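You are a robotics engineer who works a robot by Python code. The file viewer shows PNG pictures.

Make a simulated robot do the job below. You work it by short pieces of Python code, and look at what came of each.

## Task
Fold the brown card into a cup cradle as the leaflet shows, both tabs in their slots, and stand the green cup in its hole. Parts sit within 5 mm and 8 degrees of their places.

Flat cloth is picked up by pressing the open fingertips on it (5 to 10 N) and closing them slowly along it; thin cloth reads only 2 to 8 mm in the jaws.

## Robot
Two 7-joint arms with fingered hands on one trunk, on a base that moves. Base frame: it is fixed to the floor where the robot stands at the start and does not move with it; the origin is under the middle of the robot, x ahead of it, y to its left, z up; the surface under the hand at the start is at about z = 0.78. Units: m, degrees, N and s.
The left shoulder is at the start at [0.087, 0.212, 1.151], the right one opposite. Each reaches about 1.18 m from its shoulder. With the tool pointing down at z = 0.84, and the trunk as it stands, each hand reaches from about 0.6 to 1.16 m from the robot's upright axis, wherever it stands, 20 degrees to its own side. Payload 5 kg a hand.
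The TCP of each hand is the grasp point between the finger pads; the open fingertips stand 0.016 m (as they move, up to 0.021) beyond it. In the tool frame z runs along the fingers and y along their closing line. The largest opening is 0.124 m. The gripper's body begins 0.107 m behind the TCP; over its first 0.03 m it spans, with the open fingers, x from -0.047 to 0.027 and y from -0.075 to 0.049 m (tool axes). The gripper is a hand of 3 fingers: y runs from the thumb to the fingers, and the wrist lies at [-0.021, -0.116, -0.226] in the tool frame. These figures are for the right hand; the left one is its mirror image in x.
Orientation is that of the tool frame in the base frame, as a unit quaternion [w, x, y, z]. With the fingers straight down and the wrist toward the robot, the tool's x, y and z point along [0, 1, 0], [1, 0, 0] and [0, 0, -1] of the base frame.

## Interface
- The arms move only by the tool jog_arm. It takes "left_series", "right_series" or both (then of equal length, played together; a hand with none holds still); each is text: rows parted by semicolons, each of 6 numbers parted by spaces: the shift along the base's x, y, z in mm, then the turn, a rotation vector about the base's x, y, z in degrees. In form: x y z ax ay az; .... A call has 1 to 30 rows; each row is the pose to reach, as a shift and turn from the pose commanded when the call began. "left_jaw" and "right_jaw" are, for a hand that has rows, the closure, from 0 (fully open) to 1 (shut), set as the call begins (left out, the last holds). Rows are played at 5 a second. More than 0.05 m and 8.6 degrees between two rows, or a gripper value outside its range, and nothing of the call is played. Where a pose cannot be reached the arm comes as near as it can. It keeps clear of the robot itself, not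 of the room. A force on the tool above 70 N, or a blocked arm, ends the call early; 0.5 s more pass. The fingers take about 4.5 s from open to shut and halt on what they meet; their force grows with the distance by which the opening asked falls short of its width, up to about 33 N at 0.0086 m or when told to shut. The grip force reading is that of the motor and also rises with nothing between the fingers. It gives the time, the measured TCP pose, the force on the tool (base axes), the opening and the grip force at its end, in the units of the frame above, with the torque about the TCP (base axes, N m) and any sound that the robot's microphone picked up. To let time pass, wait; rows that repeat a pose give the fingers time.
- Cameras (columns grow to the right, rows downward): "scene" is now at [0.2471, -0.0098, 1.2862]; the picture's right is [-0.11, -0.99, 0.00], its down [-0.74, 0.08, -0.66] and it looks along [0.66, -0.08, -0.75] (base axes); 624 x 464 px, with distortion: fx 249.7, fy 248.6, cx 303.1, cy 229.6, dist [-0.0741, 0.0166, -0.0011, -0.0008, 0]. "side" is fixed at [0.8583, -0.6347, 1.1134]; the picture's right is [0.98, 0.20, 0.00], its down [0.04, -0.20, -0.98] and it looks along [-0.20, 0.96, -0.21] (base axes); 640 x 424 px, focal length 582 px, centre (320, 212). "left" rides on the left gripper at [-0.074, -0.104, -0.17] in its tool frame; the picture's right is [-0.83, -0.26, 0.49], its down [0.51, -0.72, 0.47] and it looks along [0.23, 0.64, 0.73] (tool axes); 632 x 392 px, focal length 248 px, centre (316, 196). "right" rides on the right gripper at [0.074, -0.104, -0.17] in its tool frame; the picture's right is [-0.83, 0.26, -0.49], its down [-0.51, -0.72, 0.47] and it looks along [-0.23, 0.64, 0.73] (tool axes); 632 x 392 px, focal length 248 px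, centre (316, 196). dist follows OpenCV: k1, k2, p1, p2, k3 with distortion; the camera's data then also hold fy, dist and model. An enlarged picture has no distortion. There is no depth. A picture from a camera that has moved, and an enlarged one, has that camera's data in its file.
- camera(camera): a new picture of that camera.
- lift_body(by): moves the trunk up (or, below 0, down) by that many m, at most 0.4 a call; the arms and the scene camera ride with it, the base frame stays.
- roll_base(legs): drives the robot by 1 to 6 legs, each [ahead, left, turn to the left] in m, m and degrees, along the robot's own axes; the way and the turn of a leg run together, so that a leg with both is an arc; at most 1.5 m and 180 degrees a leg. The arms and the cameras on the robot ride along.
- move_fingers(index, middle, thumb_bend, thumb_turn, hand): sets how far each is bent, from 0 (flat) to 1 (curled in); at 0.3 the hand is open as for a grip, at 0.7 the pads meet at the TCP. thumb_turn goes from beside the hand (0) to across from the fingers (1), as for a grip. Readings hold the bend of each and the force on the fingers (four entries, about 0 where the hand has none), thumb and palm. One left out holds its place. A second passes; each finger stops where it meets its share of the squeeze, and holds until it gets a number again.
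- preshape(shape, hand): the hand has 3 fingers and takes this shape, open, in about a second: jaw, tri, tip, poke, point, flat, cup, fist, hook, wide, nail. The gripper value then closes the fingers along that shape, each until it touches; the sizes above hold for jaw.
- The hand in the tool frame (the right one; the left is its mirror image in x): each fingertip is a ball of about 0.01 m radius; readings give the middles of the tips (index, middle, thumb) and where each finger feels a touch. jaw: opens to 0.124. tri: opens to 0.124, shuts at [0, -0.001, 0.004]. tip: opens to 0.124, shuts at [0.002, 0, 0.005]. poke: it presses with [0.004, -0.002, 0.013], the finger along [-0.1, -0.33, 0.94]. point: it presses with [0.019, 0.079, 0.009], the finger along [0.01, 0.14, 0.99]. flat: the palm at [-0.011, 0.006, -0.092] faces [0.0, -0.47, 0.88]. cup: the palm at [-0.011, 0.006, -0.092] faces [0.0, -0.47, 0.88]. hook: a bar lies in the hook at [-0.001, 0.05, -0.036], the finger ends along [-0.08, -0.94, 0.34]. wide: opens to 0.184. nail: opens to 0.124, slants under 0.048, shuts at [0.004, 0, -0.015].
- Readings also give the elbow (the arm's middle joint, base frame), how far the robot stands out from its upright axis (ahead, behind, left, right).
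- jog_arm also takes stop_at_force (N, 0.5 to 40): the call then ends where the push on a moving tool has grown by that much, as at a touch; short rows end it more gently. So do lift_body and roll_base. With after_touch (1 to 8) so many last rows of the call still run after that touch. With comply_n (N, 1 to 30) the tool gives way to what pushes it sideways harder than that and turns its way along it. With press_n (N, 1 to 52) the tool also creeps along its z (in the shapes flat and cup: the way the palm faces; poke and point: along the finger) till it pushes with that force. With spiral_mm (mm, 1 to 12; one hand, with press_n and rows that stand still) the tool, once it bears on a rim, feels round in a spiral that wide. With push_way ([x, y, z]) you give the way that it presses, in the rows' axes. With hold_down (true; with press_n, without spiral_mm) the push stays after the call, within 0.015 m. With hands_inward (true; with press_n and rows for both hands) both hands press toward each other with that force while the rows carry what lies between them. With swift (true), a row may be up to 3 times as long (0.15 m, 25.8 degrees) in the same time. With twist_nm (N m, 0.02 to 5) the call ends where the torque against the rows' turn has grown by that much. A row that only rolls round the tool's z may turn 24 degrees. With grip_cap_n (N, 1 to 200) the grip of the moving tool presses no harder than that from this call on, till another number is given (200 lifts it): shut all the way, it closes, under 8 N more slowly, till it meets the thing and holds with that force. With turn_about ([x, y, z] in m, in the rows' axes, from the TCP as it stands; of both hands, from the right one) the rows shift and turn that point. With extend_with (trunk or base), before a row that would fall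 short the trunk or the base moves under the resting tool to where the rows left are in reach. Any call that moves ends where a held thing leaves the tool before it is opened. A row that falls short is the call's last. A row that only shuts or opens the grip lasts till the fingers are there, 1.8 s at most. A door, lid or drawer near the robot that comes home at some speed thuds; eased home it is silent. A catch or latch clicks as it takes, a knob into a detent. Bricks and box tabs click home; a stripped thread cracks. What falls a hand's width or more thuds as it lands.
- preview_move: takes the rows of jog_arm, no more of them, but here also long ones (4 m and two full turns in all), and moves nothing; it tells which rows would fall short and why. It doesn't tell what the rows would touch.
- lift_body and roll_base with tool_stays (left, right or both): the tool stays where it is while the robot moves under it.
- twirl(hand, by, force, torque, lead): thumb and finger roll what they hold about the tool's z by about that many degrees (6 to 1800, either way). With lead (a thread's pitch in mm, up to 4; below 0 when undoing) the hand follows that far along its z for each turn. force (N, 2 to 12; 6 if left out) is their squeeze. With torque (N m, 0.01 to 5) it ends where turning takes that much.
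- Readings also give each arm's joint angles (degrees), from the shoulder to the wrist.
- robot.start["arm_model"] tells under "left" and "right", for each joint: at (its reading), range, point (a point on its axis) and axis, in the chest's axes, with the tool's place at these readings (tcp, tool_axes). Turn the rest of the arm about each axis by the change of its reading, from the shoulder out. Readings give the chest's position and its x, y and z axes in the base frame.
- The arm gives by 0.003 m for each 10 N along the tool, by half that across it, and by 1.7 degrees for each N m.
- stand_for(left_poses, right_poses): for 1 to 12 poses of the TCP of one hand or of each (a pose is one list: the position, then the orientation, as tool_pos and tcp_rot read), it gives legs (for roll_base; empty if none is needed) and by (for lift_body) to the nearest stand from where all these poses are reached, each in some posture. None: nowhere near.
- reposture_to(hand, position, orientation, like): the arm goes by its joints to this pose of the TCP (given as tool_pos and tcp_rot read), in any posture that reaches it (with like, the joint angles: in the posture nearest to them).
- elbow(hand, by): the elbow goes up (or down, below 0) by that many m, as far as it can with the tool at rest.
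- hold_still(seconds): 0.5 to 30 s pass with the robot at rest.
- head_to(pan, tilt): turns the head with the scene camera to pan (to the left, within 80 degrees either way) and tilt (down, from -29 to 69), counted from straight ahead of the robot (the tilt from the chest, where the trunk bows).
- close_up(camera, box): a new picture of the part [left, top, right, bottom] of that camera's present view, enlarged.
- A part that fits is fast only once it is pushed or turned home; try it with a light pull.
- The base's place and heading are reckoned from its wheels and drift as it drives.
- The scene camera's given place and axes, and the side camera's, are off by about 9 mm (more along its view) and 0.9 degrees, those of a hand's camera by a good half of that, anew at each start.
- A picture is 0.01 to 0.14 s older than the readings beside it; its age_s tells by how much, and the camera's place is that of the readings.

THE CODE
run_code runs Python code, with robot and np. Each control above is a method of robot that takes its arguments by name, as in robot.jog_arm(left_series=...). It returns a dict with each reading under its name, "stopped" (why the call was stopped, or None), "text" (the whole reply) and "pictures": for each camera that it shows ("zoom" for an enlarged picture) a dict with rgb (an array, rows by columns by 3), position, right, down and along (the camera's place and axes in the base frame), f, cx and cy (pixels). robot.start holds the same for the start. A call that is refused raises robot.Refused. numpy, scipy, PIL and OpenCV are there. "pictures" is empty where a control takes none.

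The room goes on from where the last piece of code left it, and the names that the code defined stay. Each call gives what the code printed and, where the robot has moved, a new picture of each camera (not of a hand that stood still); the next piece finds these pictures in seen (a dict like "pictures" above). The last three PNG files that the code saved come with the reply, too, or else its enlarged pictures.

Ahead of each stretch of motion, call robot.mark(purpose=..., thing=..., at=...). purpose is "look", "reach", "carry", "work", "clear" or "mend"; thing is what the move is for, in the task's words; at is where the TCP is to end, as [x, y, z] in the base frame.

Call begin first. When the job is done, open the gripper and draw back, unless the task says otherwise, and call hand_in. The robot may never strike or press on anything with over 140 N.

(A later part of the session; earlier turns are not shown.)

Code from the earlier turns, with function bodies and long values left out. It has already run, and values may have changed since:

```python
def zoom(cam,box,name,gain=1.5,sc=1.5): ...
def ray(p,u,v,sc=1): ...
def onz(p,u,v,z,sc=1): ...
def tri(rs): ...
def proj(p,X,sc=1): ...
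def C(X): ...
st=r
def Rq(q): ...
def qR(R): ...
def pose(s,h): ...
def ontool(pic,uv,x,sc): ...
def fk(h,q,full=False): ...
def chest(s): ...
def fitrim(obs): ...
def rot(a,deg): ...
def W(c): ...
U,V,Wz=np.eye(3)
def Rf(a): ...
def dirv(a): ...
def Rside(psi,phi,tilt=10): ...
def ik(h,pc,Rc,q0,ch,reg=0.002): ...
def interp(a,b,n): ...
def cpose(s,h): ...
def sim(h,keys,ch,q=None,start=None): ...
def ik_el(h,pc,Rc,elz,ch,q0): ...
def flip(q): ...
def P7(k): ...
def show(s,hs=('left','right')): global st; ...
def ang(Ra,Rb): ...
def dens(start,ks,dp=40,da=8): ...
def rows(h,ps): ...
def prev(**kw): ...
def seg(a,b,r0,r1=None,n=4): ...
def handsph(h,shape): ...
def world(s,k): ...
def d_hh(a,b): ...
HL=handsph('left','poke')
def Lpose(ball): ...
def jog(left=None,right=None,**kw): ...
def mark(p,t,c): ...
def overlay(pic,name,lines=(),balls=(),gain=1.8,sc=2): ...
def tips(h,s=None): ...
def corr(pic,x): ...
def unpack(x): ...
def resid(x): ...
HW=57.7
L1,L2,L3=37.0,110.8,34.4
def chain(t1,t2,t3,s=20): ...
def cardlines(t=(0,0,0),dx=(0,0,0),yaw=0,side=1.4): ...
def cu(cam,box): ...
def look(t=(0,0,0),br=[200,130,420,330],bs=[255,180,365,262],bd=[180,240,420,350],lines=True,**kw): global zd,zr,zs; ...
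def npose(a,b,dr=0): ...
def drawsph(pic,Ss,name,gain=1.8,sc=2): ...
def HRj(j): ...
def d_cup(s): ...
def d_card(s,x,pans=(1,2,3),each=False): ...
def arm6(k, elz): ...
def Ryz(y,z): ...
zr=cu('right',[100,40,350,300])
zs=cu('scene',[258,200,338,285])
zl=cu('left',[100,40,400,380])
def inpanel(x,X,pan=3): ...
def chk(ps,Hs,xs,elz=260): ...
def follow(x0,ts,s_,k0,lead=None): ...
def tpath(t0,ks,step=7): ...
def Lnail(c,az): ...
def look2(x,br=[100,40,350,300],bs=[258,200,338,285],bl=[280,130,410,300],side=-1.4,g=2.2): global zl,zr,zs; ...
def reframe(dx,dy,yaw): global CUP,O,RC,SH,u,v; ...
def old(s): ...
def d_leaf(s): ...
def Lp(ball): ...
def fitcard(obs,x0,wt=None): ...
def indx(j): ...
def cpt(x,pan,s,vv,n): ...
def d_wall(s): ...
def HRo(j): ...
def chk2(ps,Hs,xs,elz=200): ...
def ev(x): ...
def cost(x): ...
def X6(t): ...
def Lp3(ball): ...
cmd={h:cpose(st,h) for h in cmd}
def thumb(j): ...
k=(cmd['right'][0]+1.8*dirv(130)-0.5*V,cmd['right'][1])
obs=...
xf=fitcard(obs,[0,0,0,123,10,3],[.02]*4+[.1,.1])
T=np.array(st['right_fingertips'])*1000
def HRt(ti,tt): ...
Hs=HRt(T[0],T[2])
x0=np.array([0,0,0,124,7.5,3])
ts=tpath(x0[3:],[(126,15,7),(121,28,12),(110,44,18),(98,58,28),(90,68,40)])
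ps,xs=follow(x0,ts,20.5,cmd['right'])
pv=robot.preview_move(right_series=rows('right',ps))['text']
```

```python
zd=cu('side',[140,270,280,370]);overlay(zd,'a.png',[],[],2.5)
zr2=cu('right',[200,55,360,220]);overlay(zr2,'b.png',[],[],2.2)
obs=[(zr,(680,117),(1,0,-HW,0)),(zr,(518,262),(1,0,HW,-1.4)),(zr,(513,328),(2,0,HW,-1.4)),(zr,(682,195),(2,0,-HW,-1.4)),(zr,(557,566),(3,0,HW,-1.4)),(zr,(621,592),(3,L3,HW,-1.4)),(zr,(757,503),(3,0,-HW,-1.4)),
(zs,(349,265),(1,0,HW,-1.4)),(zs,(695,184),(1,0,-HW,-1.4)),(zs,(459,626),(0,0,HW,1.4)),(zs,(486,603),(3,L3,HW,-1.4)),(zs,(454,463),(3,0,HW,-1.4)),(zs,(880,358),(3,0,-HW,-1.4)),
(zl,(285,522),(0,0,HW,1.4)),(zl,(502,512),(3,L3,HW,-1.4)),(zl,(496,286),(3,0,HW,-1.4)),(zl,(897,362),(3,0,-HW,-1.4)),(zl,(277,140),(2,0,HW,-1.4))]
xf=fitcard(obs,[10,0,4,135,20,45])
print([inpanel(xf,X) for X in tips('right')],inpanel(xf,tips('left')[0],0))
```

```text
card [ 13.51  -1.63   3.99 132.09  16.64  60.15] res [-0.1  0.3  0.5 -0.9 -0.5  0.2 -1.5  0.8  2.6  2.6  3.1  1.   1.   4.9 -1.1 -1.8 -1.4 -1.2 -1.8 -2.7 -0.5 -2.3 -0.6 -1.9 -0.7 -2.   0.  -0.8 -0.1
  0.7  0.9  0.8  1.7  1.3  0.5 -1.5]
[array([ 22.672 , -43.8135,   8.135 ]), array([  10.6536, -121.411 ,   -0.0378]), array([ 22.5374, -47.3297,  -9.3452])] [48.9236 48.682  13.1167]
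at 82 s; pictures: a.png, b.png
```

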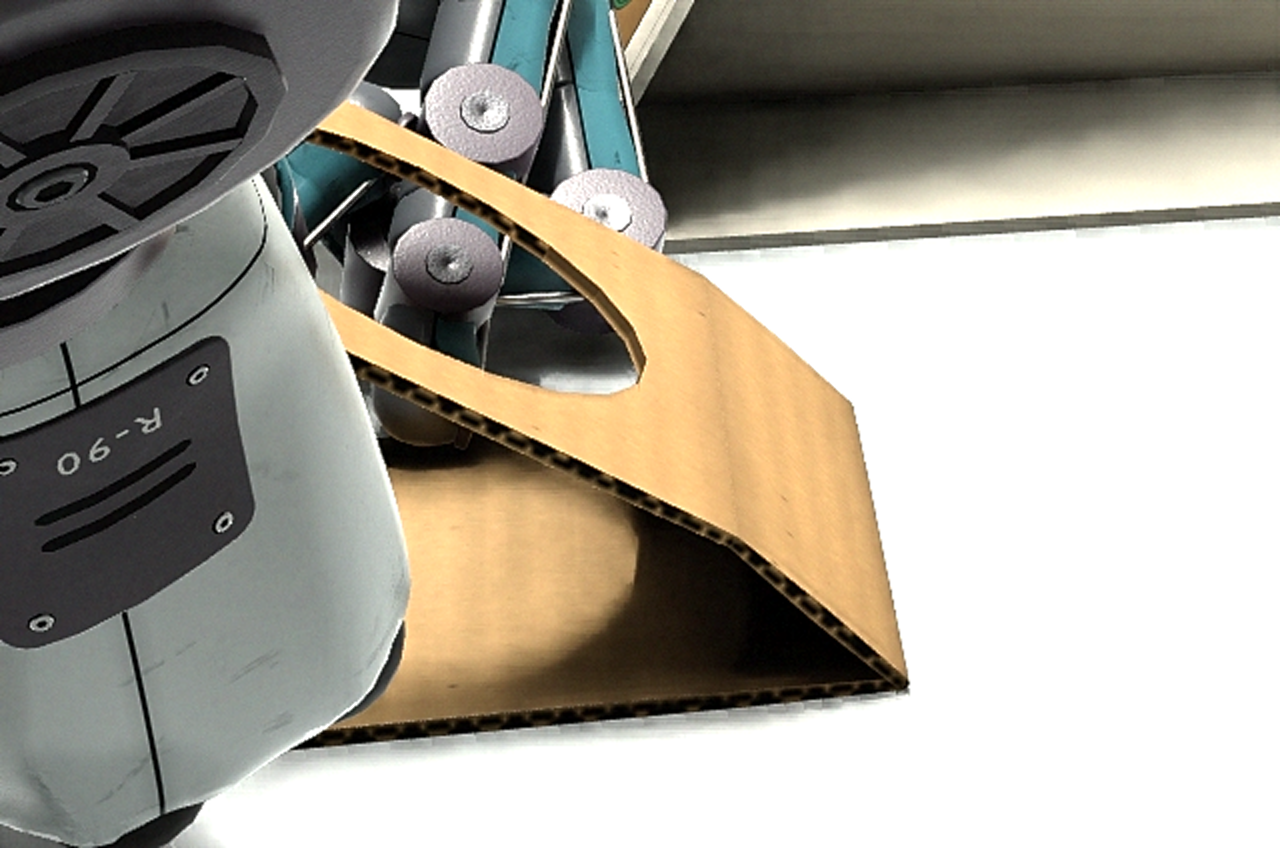

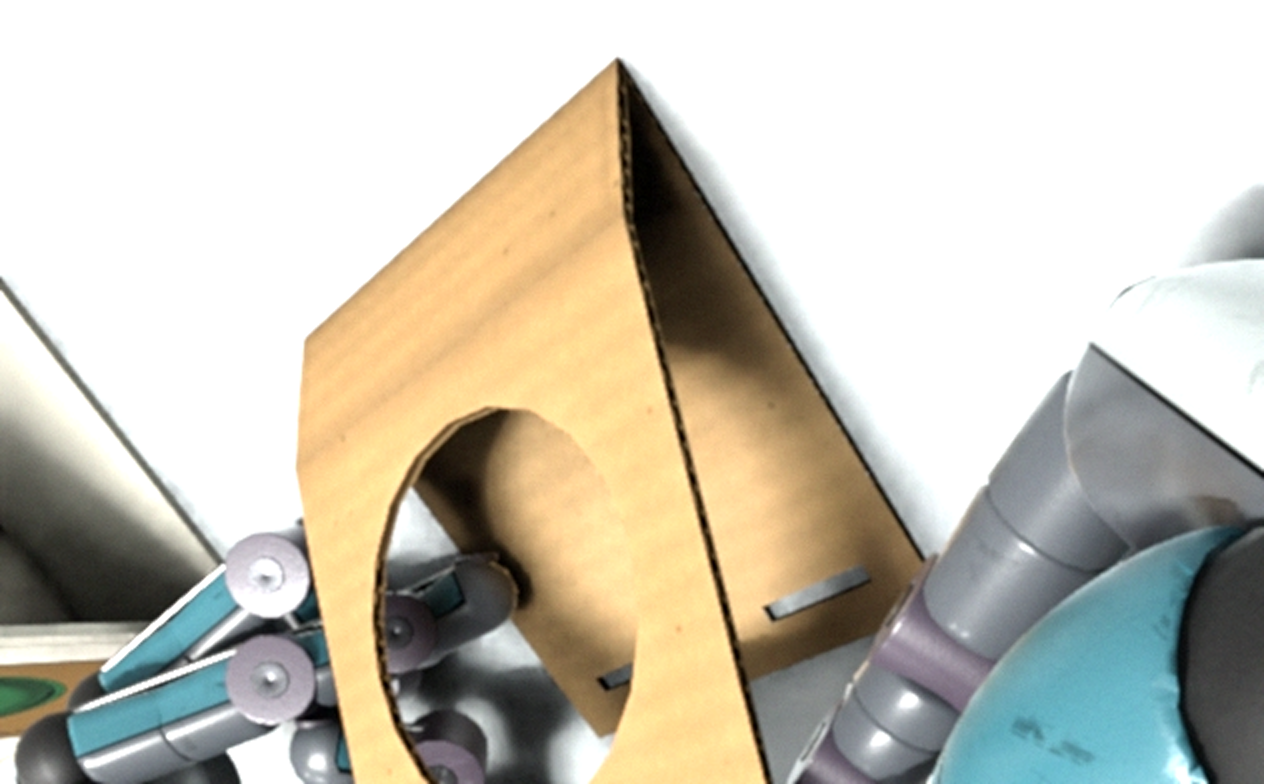

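```python
obs2=[o for i,o in enumerate(obs) if i not in(6,)]+[(zd,(906,688),(1,0,-HW,0)),(zd,(736,538),(2,0,-HW,-1.4)),(zd,(854,405),(1,0,HW,-1.4)),(zd,(700,274),(2,0,HW,-1.4)),(zr2,(872,581),(0,11.5,-44.8,1.4)),(zr2,(772,621),(0,11.5,-15,1.4)),(zr2,(604,737),(0,0,HW,1.4))]
xf=fitcard(obs2,xf)
reframe(*xf[:3]);xf[:3]=0;cmd['left']=cpose(st,'left')
T=np.array(st['right_fingertips'])*1000;pm=(T[0]+T[2])/2;Hs=HRt(T[0],T[2])
pp,RR=cpose(st,'right');G=inpanel(xf,pp+RR@pm);print('pinch',G,'cmd',inpanel(xf,cmd['right'][0]+cmd['right'][1]@pm))
def handang(RR):
    y=RR[:,1];ph=(np.degrees(np.arctan2(y[2],y[0]))-90)%360;return round(ph,1),round(np.degrees(np.arcsin(RR[:,2]@dirv(ph))),1),round(np.degrees(np.arcsin(y[1])),1)
print(handang(RR),handang(cmd['right'][1]),sum(xf[3:]))
def gpose(t,lead,phi=21,G_=None):
    x=X6(t);R_=Rside(sum(t)-lead,phi,0);return (cpt(x,3,*(G if G_ is None else G_))-R_@pm,R_),x
ts=tpath(xf[3:],[(120,14,54),(104,14,48),(96,28,47),(89,45,47),(87,56,48)],6)
o_=[gpose(t,14) for t in ts];ps=[a for a,b in o_];xs=[b for a,b in o_];chk(ps,Hs,xs,200);prev(right=ps)
```

```text
card [ 12.74  -1.41   3.68 133.84  14.    62.23] res [ 0.7  1.1  1.  -0.6  1.   0.8  0.1  2.1  2.2  3.4  2.8  1.1 -0.7 -1.5 -0.7 -0.4 -2.  -2.2 -0.9 -2.2 -0.8 -1.8 -0.4 -1.4 -0.2 -0.4 -0.4  0.7  1.2
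  0.7  2.8  1.8  0.6 -0.   0.6 -1.5  0.9 -2.   1.1 -1.2  1.4 -1.3 -0.1 -0.6  0.1 -0.3 -0.8 -0.7]
pinch [ 22.1235 -45.9369  -0.0254] cmd [ 22.4536 -43.5425   0.2987]
(np.float64(194.8), np.float64(19.7), np.float64(-1.2)) (np.float64(194.5), np.float64(19.6), np.float64(-1.4)) 210.07756003932695
[-10. -51.  80.] [130.  14.  60.] card [38.4  9.9 -0.8] thumb [81.2 -2.8] cup 195 tab 30/122 left 102 L-card 12 q6 81 tip [-25.1  75.8]
[ -6. -51.  88.] [127.  14.  58.] card [44.9  9.9 -0.8] thumb [89.4 -2.8] cup 181 tab 38/125 left 104 L-card 15 q6 85 tip [-20.6  85.8]
[ -0. -51.  97.] [123.  14.  56.] card [51.9 10.  -0.8] thumb [97.6 -2.8] cup 168 tab 44/127 left 106 L-card 18 q6 88 tip [-15.4  95.6]
[  6. -51. 105.] [120.  14.  54.] card [59.2 10.  -0.8] thumb [105.8  -2.8] cup 154 tab 48/128 left 109 L-card 22 q6 92 tip [ -9.5 105.1]
[ 13. -51. 113.] [116.  14.  52.] card [67.5 10.  -0.8] thumb [114.4  -2.8] cup 140 tab 53/129 left 112 L-card 26 q6 95 tip [ -1.8 115.1]
[ 22. -51. 121.] [112.  14.  51.] card [75.8 10.  -0.8] thumb [122.3  -2.8] cup 126 tab 57/128 left 116 L-card 29 q6 98 tip [  6.7 124.5]
[ 30. -51. 129.] [108.  14.  50.] card [83.9 10.  -0.8] thumb [129.5  -2.8] cup 112 tab 62/127 left 121 L-card 33 q6 101 tip [ 15.9 133.3]
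[ 40. -51. 135.] [104.  14.  48.] card [91.9 10.  -0.8] thumb [136.   -2.8] cup 98 tab 66/124 left 126 L-card 36 q6 104 tip [ 25.7 141.4]
[ 38. -51. 133.] [101.  19.  48.] card [89.4 10.  -0.8] thumb [134.   -2.8] cup 101 tab 64/125 left 124 L-card 37 q6 103 tip [ 23.8 138.8]
[ 36. -51. 131.] [99. 23. 47.] card [86.7 10.  -0.8] thumb [131.7  -2.8] cup 105 tab 63/126 left 123 L-card 37 q6 102 tip [ 22.  136.1]
[ 35. -51. 128.] [96. 28. 47.] card [83.8  9.9 -0.8] thumb [129.2  -2.8] cup 108 tab 61/126 left 121 L-card 37 q6 101 tip [ 20.2 133.1]
[ 31. -51. 123.] [94. 34. 47.] card [78.3  9.9 -0.8] thumb [124.4  -2.8] cup 115 tab 58/127 left 118 L-card 37 q6 100 tip [ 16.2 127.3]
[ 27. -51. 118.] [91. 39. 47.] card [72.7  9.9 -0.8] thumb [119.1  -2.8] cup 122 tab 54/127 left 115 L-card 36 q6 98 tip [ 12.6 121.2]
[ 24. -51. 112.] [89. 45. 47.] card [66.9  9.9 -0.8] thumb [113.5  -2.8] cup 129 tab 51/126 left 112 L-card 35 q6 96 tip [  9.3 114.6]
[ 19. -51. 104.] [88. 50. 48.] card [58.8 10.  -0.8] thumb [105.3  -2.8] cup 139 tab 46/126 left 108 L-card 32 q6 93 tip [  4.1 105.1]
[ 15. -51.  95.] [87. 56. 48.] card [50.9 10.  -0.8] thumb [96.5 -2.8] cup 150 tab 41/124 left 104 L-card 29 q6 90 tip [-0.3 95.1]
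every row is in reach
right fingertips at the last pose, as now bent (base frame): [[0.501, 0.005, 0.872], [0.543, -0.06, 0.88], [0.5, 0.001, 0.889]]
at 82 s; pictures: scene, side
```

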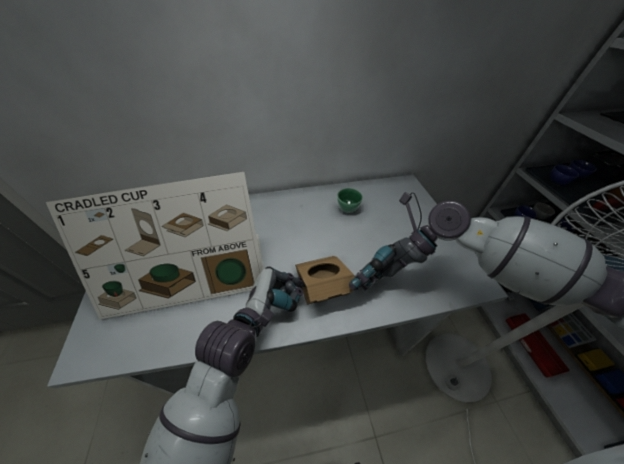

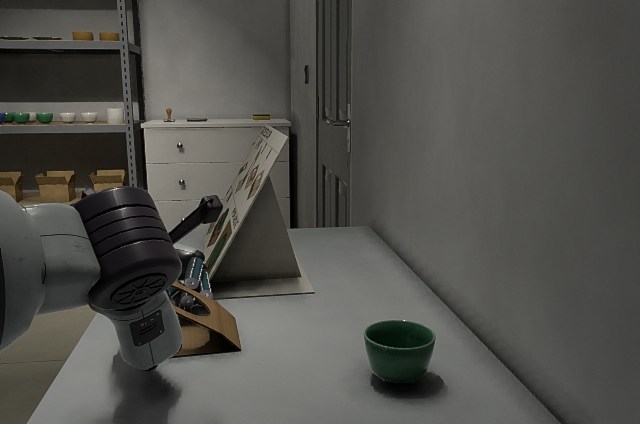

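```python
G=np.array([22.1,-45.3,0])
o_=[gpose(t,14) for t in [ts[i] for i in (1,3,5,7,8,9,10,11,12,13)]];ps=[a for a,b in o_];xs=[b for a,b in o_]
ps=dens(cmd['right'],ps)
mark('mend','brown card',ps[-1][0])
s=jog(right=ps)
look2(xs[-1],br=[100,20,400,300],bs=[265,225,385,325],bl=[280,110,600,360],g=1.8,side=-1.4)
```

```text
t 85.4 stopped: None
  > right joints allow a turn about the tool's z of: [80.0, -110.0]
left tcp [47.3 53.4 10.3] F [ 1.9  0.5 11.9] T [-0.13 -0.09 -0.01] open 0.0 grip 0.0 poke [0.71, 0.93, 1.0, 1.0] ff [12.2, 0.0, 0.0, 0.0, 0.1, 0.0]
   q [16.3, 12.7, -23.9, 128.0, 16.0, -47.6, 59.7] elbow [-450.  469.  -20.]
   tips tool [[-4.3, 1.1, 4.1], [12.9, -5.3, -57.3], [-8.1, -5.0, -49.2]] card [[49.2, 47.9, 11.7], [34.3, 107.4, 30.1], [37.0, 89.5, 43.5]]
    left_still pressing with 12
    left_touch [[0.003, 0.004, 0.0127], None, None]
right tcp [ 25.6 -50.8 112.3] F [-2.5 -2.3  2.7] T [-0.13  0.03  0.  ] open 0.0001 grip 20.5 tip [0.71, 1.0, 0.7, 1.0] ff [13.2, 0.0, 0.0, 0.0, 16.5, 0.1]
   q [57.5, 56.3, -39.3, 103.4, -60.8, 92.1, -74.7] elbow [-294. -448.  211.]
   tips tool [[15.7, 0.3, 3.7], [-12.9, -3.2, -71.0], [0.0, -8.9, 3.1]] card [[38.6, -41.7, 109.0], [39.5, -121.7, 112.6], [26.5, -47.9, 121.2]]
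    right_touch [[0.0124, -0.0033, 0.0046], None, [0.0048, -0.0039, -0.002]]
    right joints allow a turn about the tool's z of [80.0, -110.0]
at 86 s; pictures: scene, right, side, a.png, b.png, c.png
```

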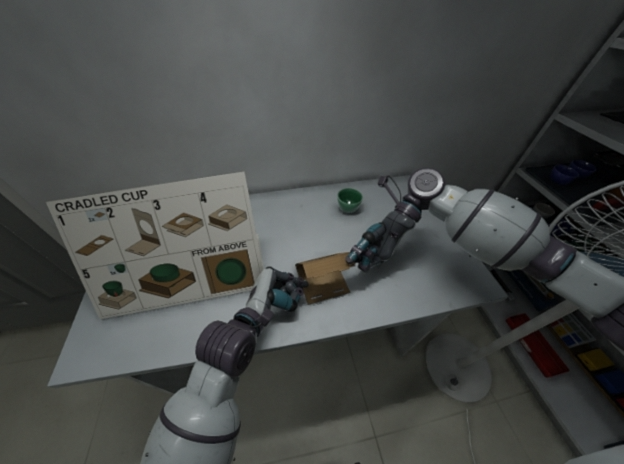

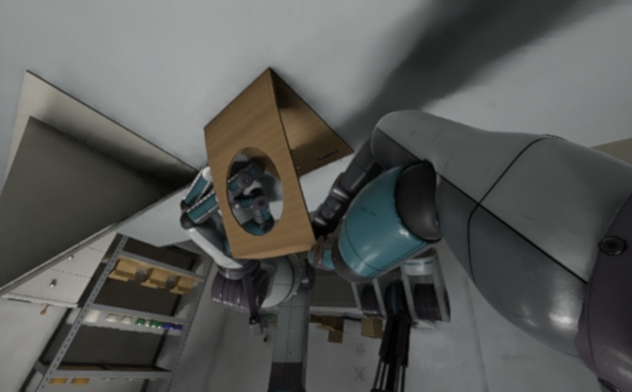

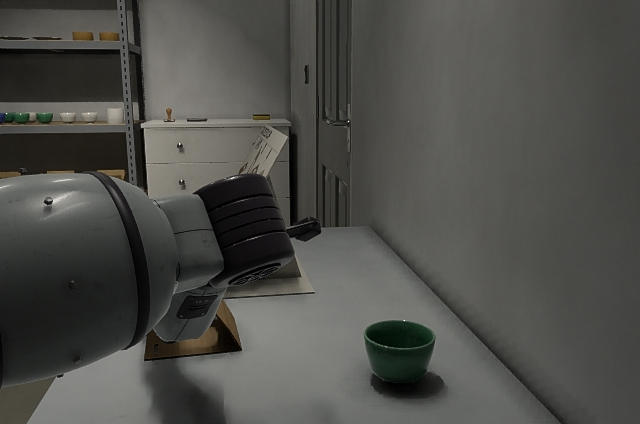

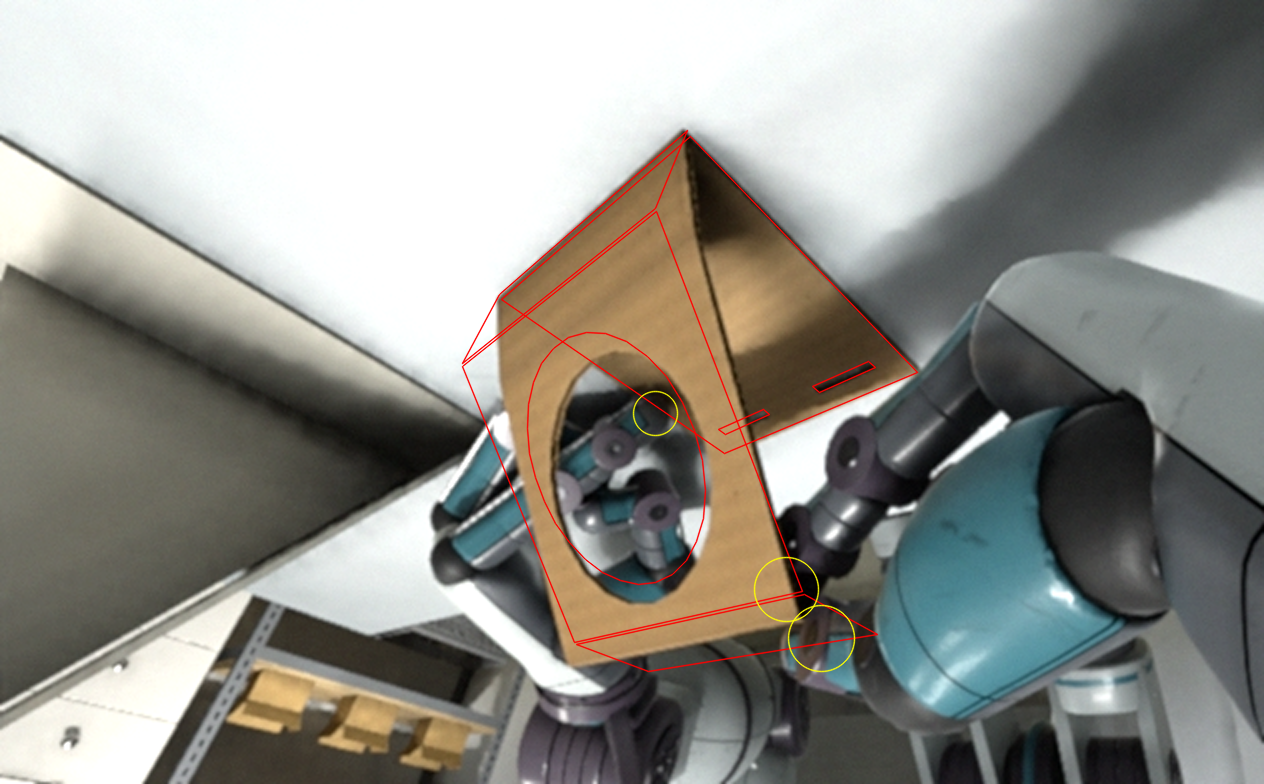

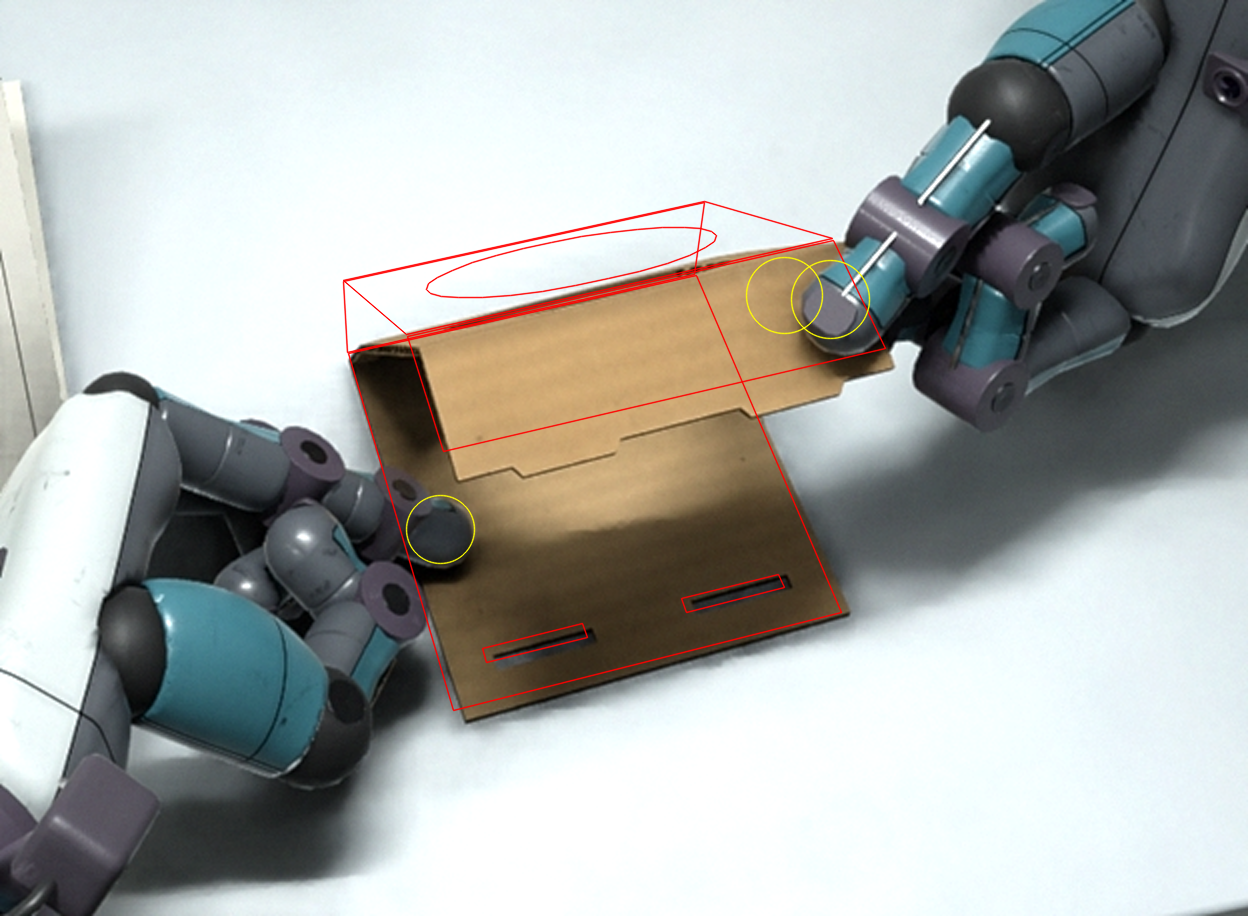

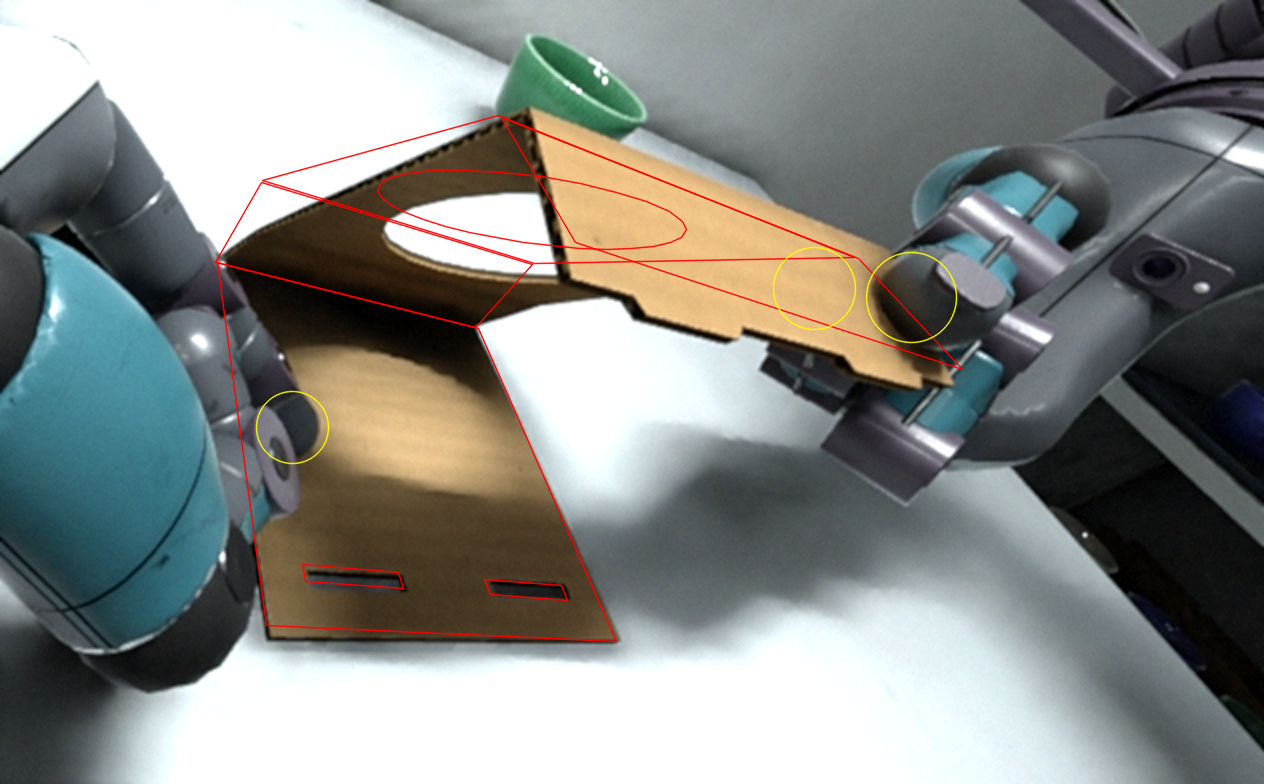

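```python
import inspect, time
show(st)
print(G,pm)
look2(X6((112,13,80)),br=[100,20,400,300], bs=[235,205,385,325], bl=[280,100,600,392])
```

```text
t 85.4 stopped: None
  > right joints allow a turn about the tool's z of: [80.0, -110.0]
left tcp [47.3 53.4 10.3] F [ 1.9  0.5 11.9] T [-0.13 -0.09 -0.01] open 0.0 grip 0.0 poke [0.71, 0.93, 1.0, 1.0] ff [12.2, 0.0, 0.0, 0.0, 0.1, 0.0]
   q [16.3, 12.7, -23.9, 128.0, 16.0, -47.6, 59.7] elbow [-450.  469.  -20.]
   tips tool [[-4.3, 1.1, 4.1], [12.9, -5.3, -57.3], [-8.1, -5.0, -49.2]] card [[49.2, 47.9, 11.7], [34.3, 107.4, 30.1], [37.0, 89.5, 43.5]]
    left_still pressing with 12
    left_touch [[0.003, 0.004, 0.0127], None, None]
right tcp [ 25.6 -50.8 112.3] F [-2.5 -2.3  2.7] T [-0.13  0.03  0.  ] open 0.0001 grip 20.5 tip [0.71, 1.0, 0.7, 1.0] ff [13.2, 0.0, 0.0, 0.0, 16.5, 0.1]
   q [57.5, 56.3, -39.3, 103.4, -60.8, 92.1, -74.7] elbow [-294. -448.  211.]
   tips tool [[15.7, 0.3, 3.7], [-12.9, -3.2, -71.0], [0.0, -8.9, 3.1]] card [[38.6, -41.7, 109.0], [39.5, -121.7, 112.6], [26.5, -47.9, 121.2]]
    right_touch [[0.0124, -0.0033, 0.0046], None, [0.0048, -0.0039, -0.002]]
    right joints allow a turn about the tool's z of [80.0, -110.0]
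[ 22.1 -45.3   0. ] [ 1.3  -2.55  4.45]
at 86 s; pictures: a.png, b.png, c.png
```

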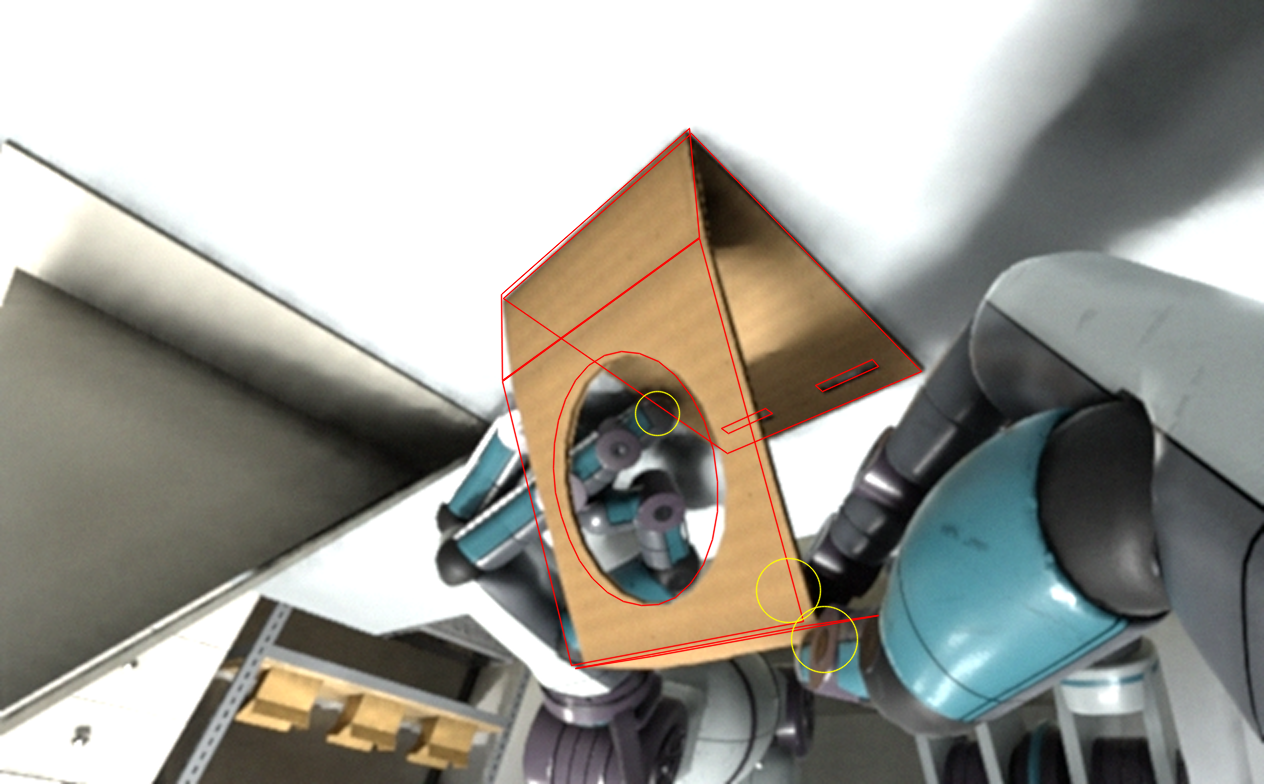

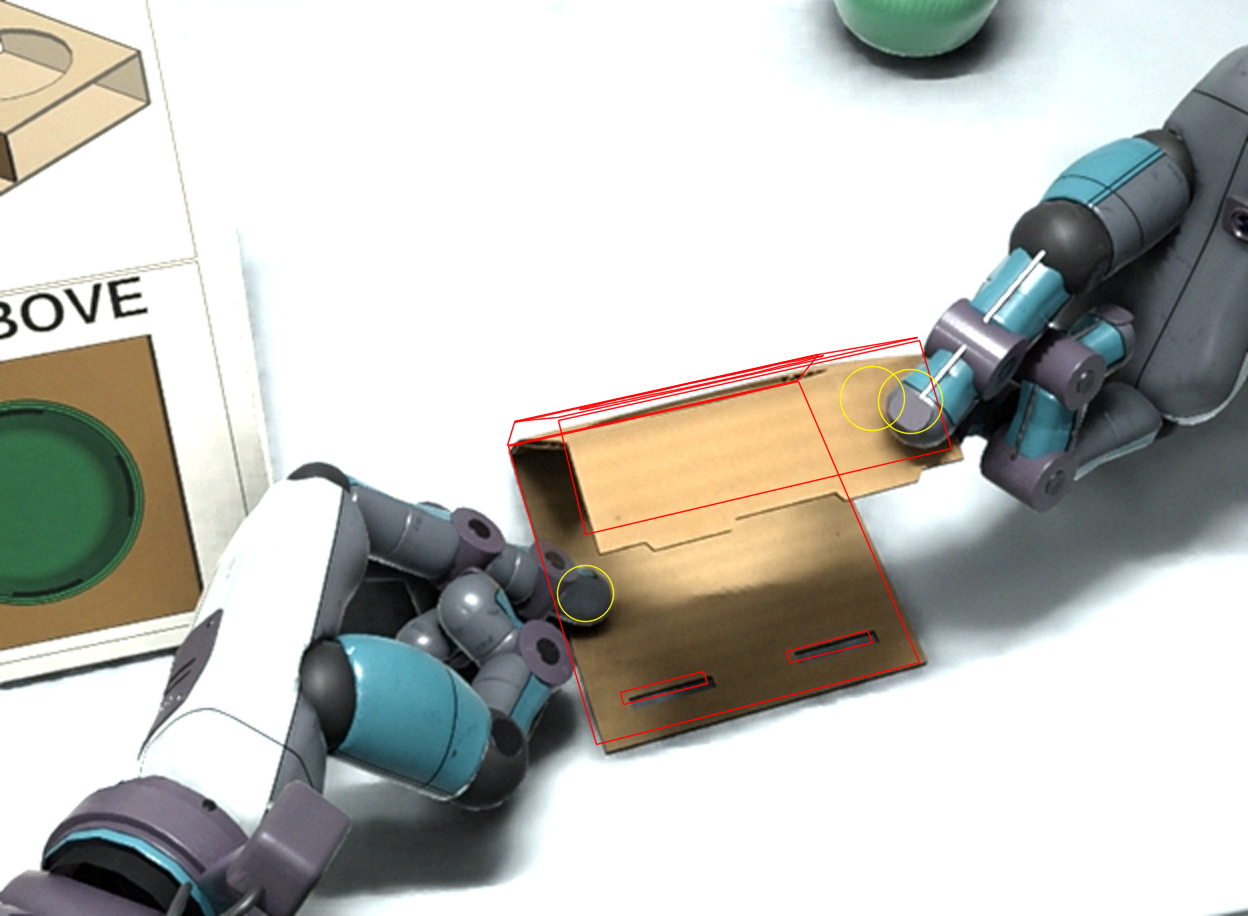

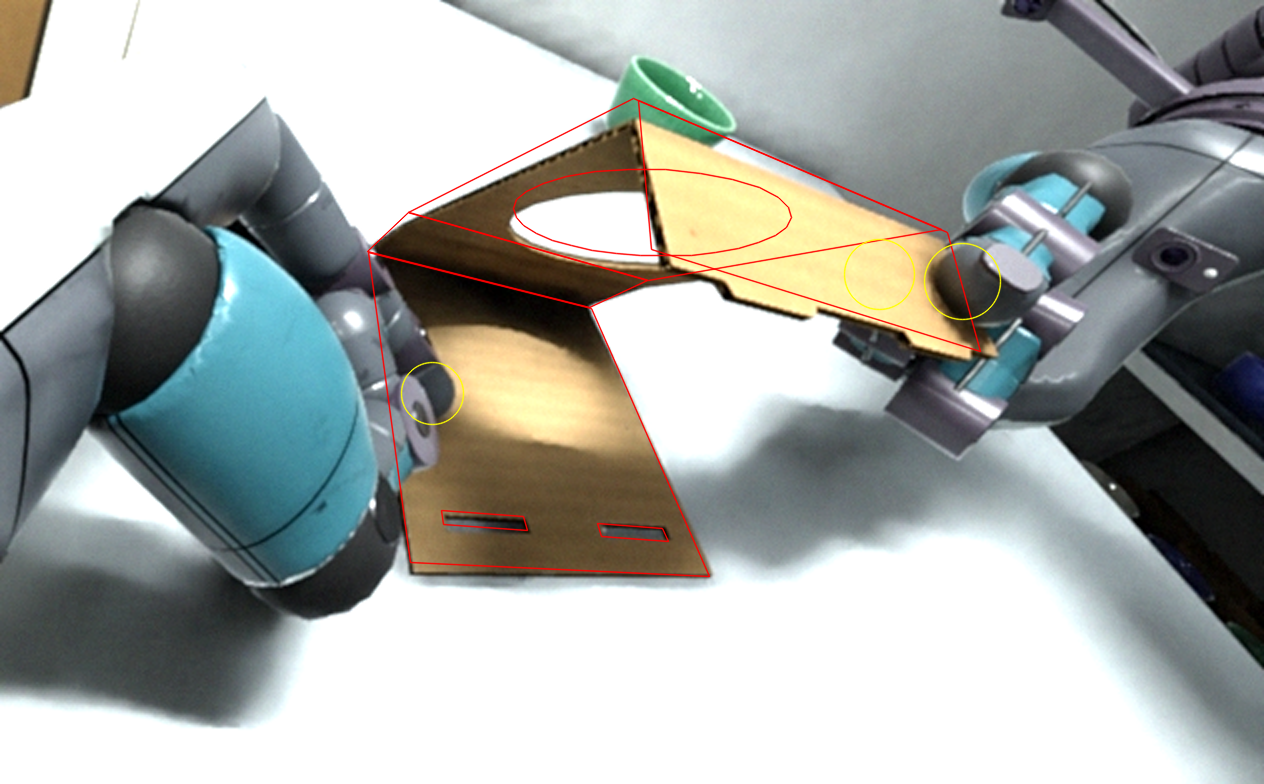

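```python
obs=[(zl,(411,572),(0,0,HW,1.4)),(zl,(710,575),(0,0,-HW,1.4)),(zl,(370,252),(1,0,HW,0)),(zl,(638,119),(3,0,HW,-1.4)),(zl,(667,264),(3,L3,HW,-1.4)),(zl,(995,352),(3,L3,-HW,-1.4)),
(zs,(607,750),(0,0,HW,1.4)),(zs,(926,661),(0,0,-HW,1.4)),(zs,(598,551),(3,L3,HW,-1.4)),(zs,(962,458),(3,L3,-HW,-1.4)),(zs,(921,354),(3,0,-HW,-1.4)),
(zr,(689,131),(1,0,-HW,-1.4)),(zr,(503,297),(1,0,HW,-1.4)),(zr,(584,665),(3,0,HW,-1.4)),(zr,(921,372),(0,0,-HW,1.4)),(zr,(701,238),(2,0,-HW,-1.4)),(zr,(514,380),(2,0,HW,-1.4))]
xf=fitcard(obs,X6((112,13,80)))
for b in tips('right'): print(inpanel(xf,b,3).round(1), inpanel(xf,b,2).round(1))
print(chain(*xf[3:]))
```

```text
card [ -0.68  -1.3    0.76 114.94  10.81  74.95] res [ 1.  -1.1  0.5  0.4 -1.6  1.8  1.1 -0.1  0.5  0.6  0.4  2.5 -2.2 -0.9 -1.1 -0.  -1.1 -1.4 -0.6 -0.8  0.8 -1.5 -0.3 -0.8  0.2 -0.1  1.1  0.7  1.
 -1.   0.8  0.7 -1.6  1.6]
[  8.3 -40.9  10.8] [102.5 -40.9  10.9]
[   7.2 -120.9    7.4] [ 105.5 -120.9    8.9]
[ 15.4 -47.   -4.9] [119.5 -47.   13.6]
(array([107.4006,   0.    ,  32.1508]), array([ 42.6769,   0.    , 122.0813]), array([ 23.9675,   0.    , 115.0133]))
at 86 s; pictures: none, as the robot has not moved
```

```python
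reframe(*xf[:3]); xf=X6(xf[3:])
p,R_=cpose(st,'right')
for t in st['right_touch']:
    if t is not None: print('touch',inpanel(xf,p+R_@np.array(t)*1000,3).round(1))
Lw=world(HL,cpose(st,'left'))
print(Lw[Lw[:,1]<100].round(1))
pl,Rl=cpose(st,'left'); print('finger dir',(Rl@np.array([0.1,-0.33,0.94])).round(2))
from scipy.optimize import brentq
for t1 in (156,153,150,145,140,135,130,120,110):
    try:
        t2=brentq(lambda a:d_card(Lw,X6((t1,a-t1,90)),(2,)),140,[a for a in np.arange(140,200,.5) if d_card(Lw,X6((t1,a-t1,90)),(2,))<0][0])-t1
        print(t1,round(t2,1),chain(t1,t2,90)[1].round(1),'wall-left',d_card(Lw,X6((t1,t2,268-t1-t2)),(3,)).round(1))
    except Exception as e: print(t1,e)
z=cu('right',[215,120,285,215]);overlay(z,'a.png',[],[tips('left')[0]],2.5)
z=cu('scene',[270,255,320,300]);overlay(z,'b.png',cardlines(xf[3:])[:1],[tips('left')[0]],2.5)
```

```text
touch [  9.2 -41.2   5.9]
touch [ 12.9 -50.1   2.8]
[[ 88.5  97.8  17.4  12. ]
 [ 88.5  97.8  17.4  12. ]
 [ 77.1  95.   16.8  11.7]
 [ 65.7  92.3  16.3  11.3]
 [ 54.3  89.6  15.7  11. ]
 [ 66.5  86.6  41.5  12. ]
 [ 66.5  86.6  41.5  12. ]
 [ 62.5  74.   31.8  11.3]
 [ 58.5  61.3  22.1  10.7]
 [ 54.4  48.7  12.4  10. ]
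 [-14.   93.3  53.7  15. ]
 [-14.   93.3  53.7  14. ]
 [ -2.7  86.   49.5  13.3]
 [  8.7  78.6  45.2  12.7]
 [ 20.1  71.3  41.   12. ]]
finger dir [-0.23 -0.77 -0.59]
156 -12.6 [ 0.2  0.  79.6] wall-left 9.8
153 -5.9 [-3.   0.  75.6] wall-left 11.1
150 0.7 [-5.7  0.  71.2] wall-left 12.4
145 11.6 [-9.   0.  63.9] wall-left 14.2
140 21.9 [-10.7   0.   56.8] wall-left 15.1
135 31.5 [-10.9   0.   50.5] wall-left 15.1
130 40.5 [-10.1   0.   45.3] wall-left 14.5
120 56.3 [-6.1  0.  37.8] wall-left 13.2
110 69.7 [-0.5  0.  33.9] wall-left 12.4
at 86 s; pictures: a.png, b.png
```

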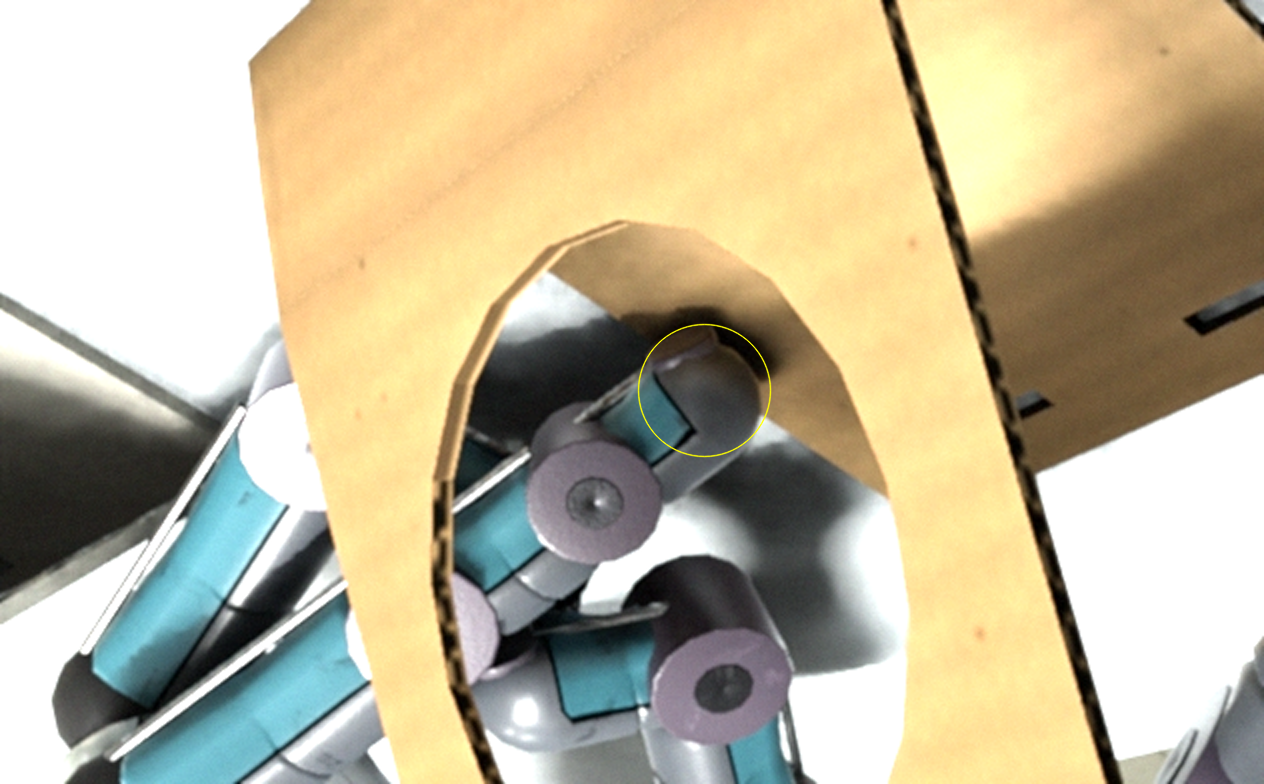

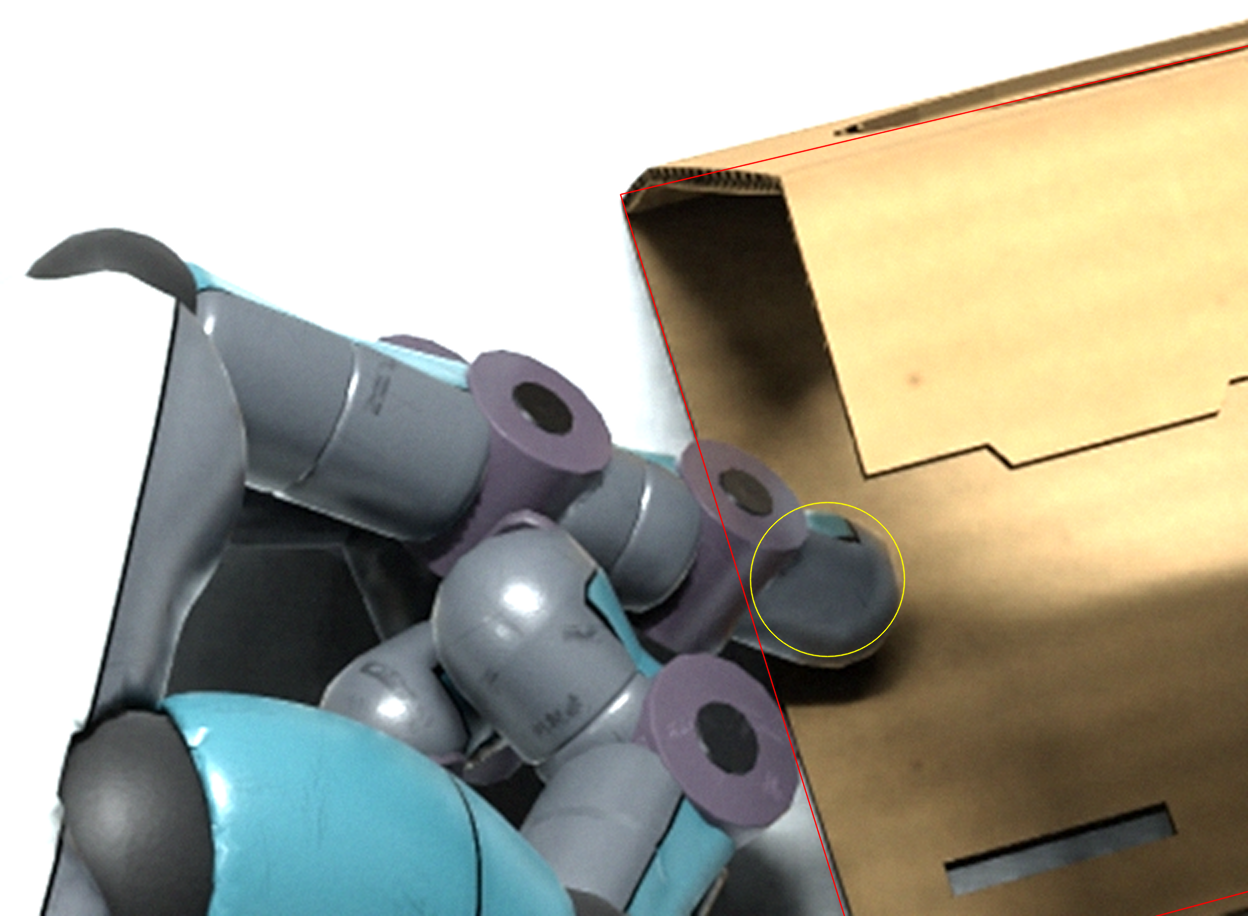

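```python
bias=4.3*dirv(295)
x1=X6((120,7,50));R1=Rside(180,21,0)
k1=(cpt(x1,3,21,-46,-11.3)+bias-R1@thumb(.94),R1)
print(cmd['right'][0].round(1),k1[0].round(1),'thumb from',tips('right')[2].round(1),'to',(k1[0]+R1@thumb(.94)).round(1))
ps=interp(cmd['right'],k1,4)
prev(right=ps)
mark('mend','brown card',k1[0])
s=jog(right=ps,right_jaw=.94)
look2(x1,br=[100,20,400,300], bs=[235,205,385,325], bl=[280,100,600,392])
```

```text
[ 24.4 -49.  112.3] [ 20.5 -49.2 113.4] thumb from [ 26.6 -47.  121.2] to [ 19.3 -46.  127.6]
every row is in reach
right fingertips at the last pose, as now bent (base frame): [[0.506, 0.008, 0.892], [0.549, -0.057, 0.898], [0.501, -0.001, 0.906]]
t 87.3 stopped: None
  > right joints allow a turn about the tool's z of: [110.0, -90.0]
left tcp [48.4 54.1 10.5] F [ 0.2  0.8 12.5] T [-0.11 -0.1   0.  ] open 0.0 grip 0.0 poke [0.71, 0.93, 1.0, 1.0] ff [12.7, 0.0, 0.0, 0.1, 0.0, 0.1]
   q [16.2, 12.7, -23.9, 128.0, 16.0, -47.6, 59.7] elbow [-445.  472.  -20.]
   tips tool [[-3.8, 2.0, 4.3], [12.9, -5.3, -57.3], [-8.5, -4.3, -50.0]] card [[51.1, 48.7, 11.4], [36.2, 108.3, 30.3], [39.3, 90.9, 44.5]]
    left_still pressing with 12
    left_touch [[0.0033, 0.0045, 0.0143], None, None]
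right tcp [ 21.4 -51.6 113.2] F [0.1 0.6 0.4] T [ 0.02  0.02 -0.01] open 0.0076 grip 0.1 tip [0.69, 1.0, 0.66, 1.0] ff [0.0, 0.1, 0.0, 0.1, 0.4, 0.1]
   q [54.9, 59.0, -37.1, 107.8, -65.0, 85.3, -83.1] elbow [-318. -457.  226.]
   tips tool [[5.2, 10.2, 4.5], [-12.9, -3.2, -71.0], [-6.0, -16.6, 3.4]] card [[24.6, -45.5, 103.0], [34.8, -122.6, 116.0], [14.6, -50.7, 129.8]]
    right_touch [None, None, [-0.0059, -0.007, 0.0026]]
    right joints allow a turn about the tool's z of [110.0, -90.0]
at 88 s; pictures: scene, right, side, a.png, b.png, c.png
```

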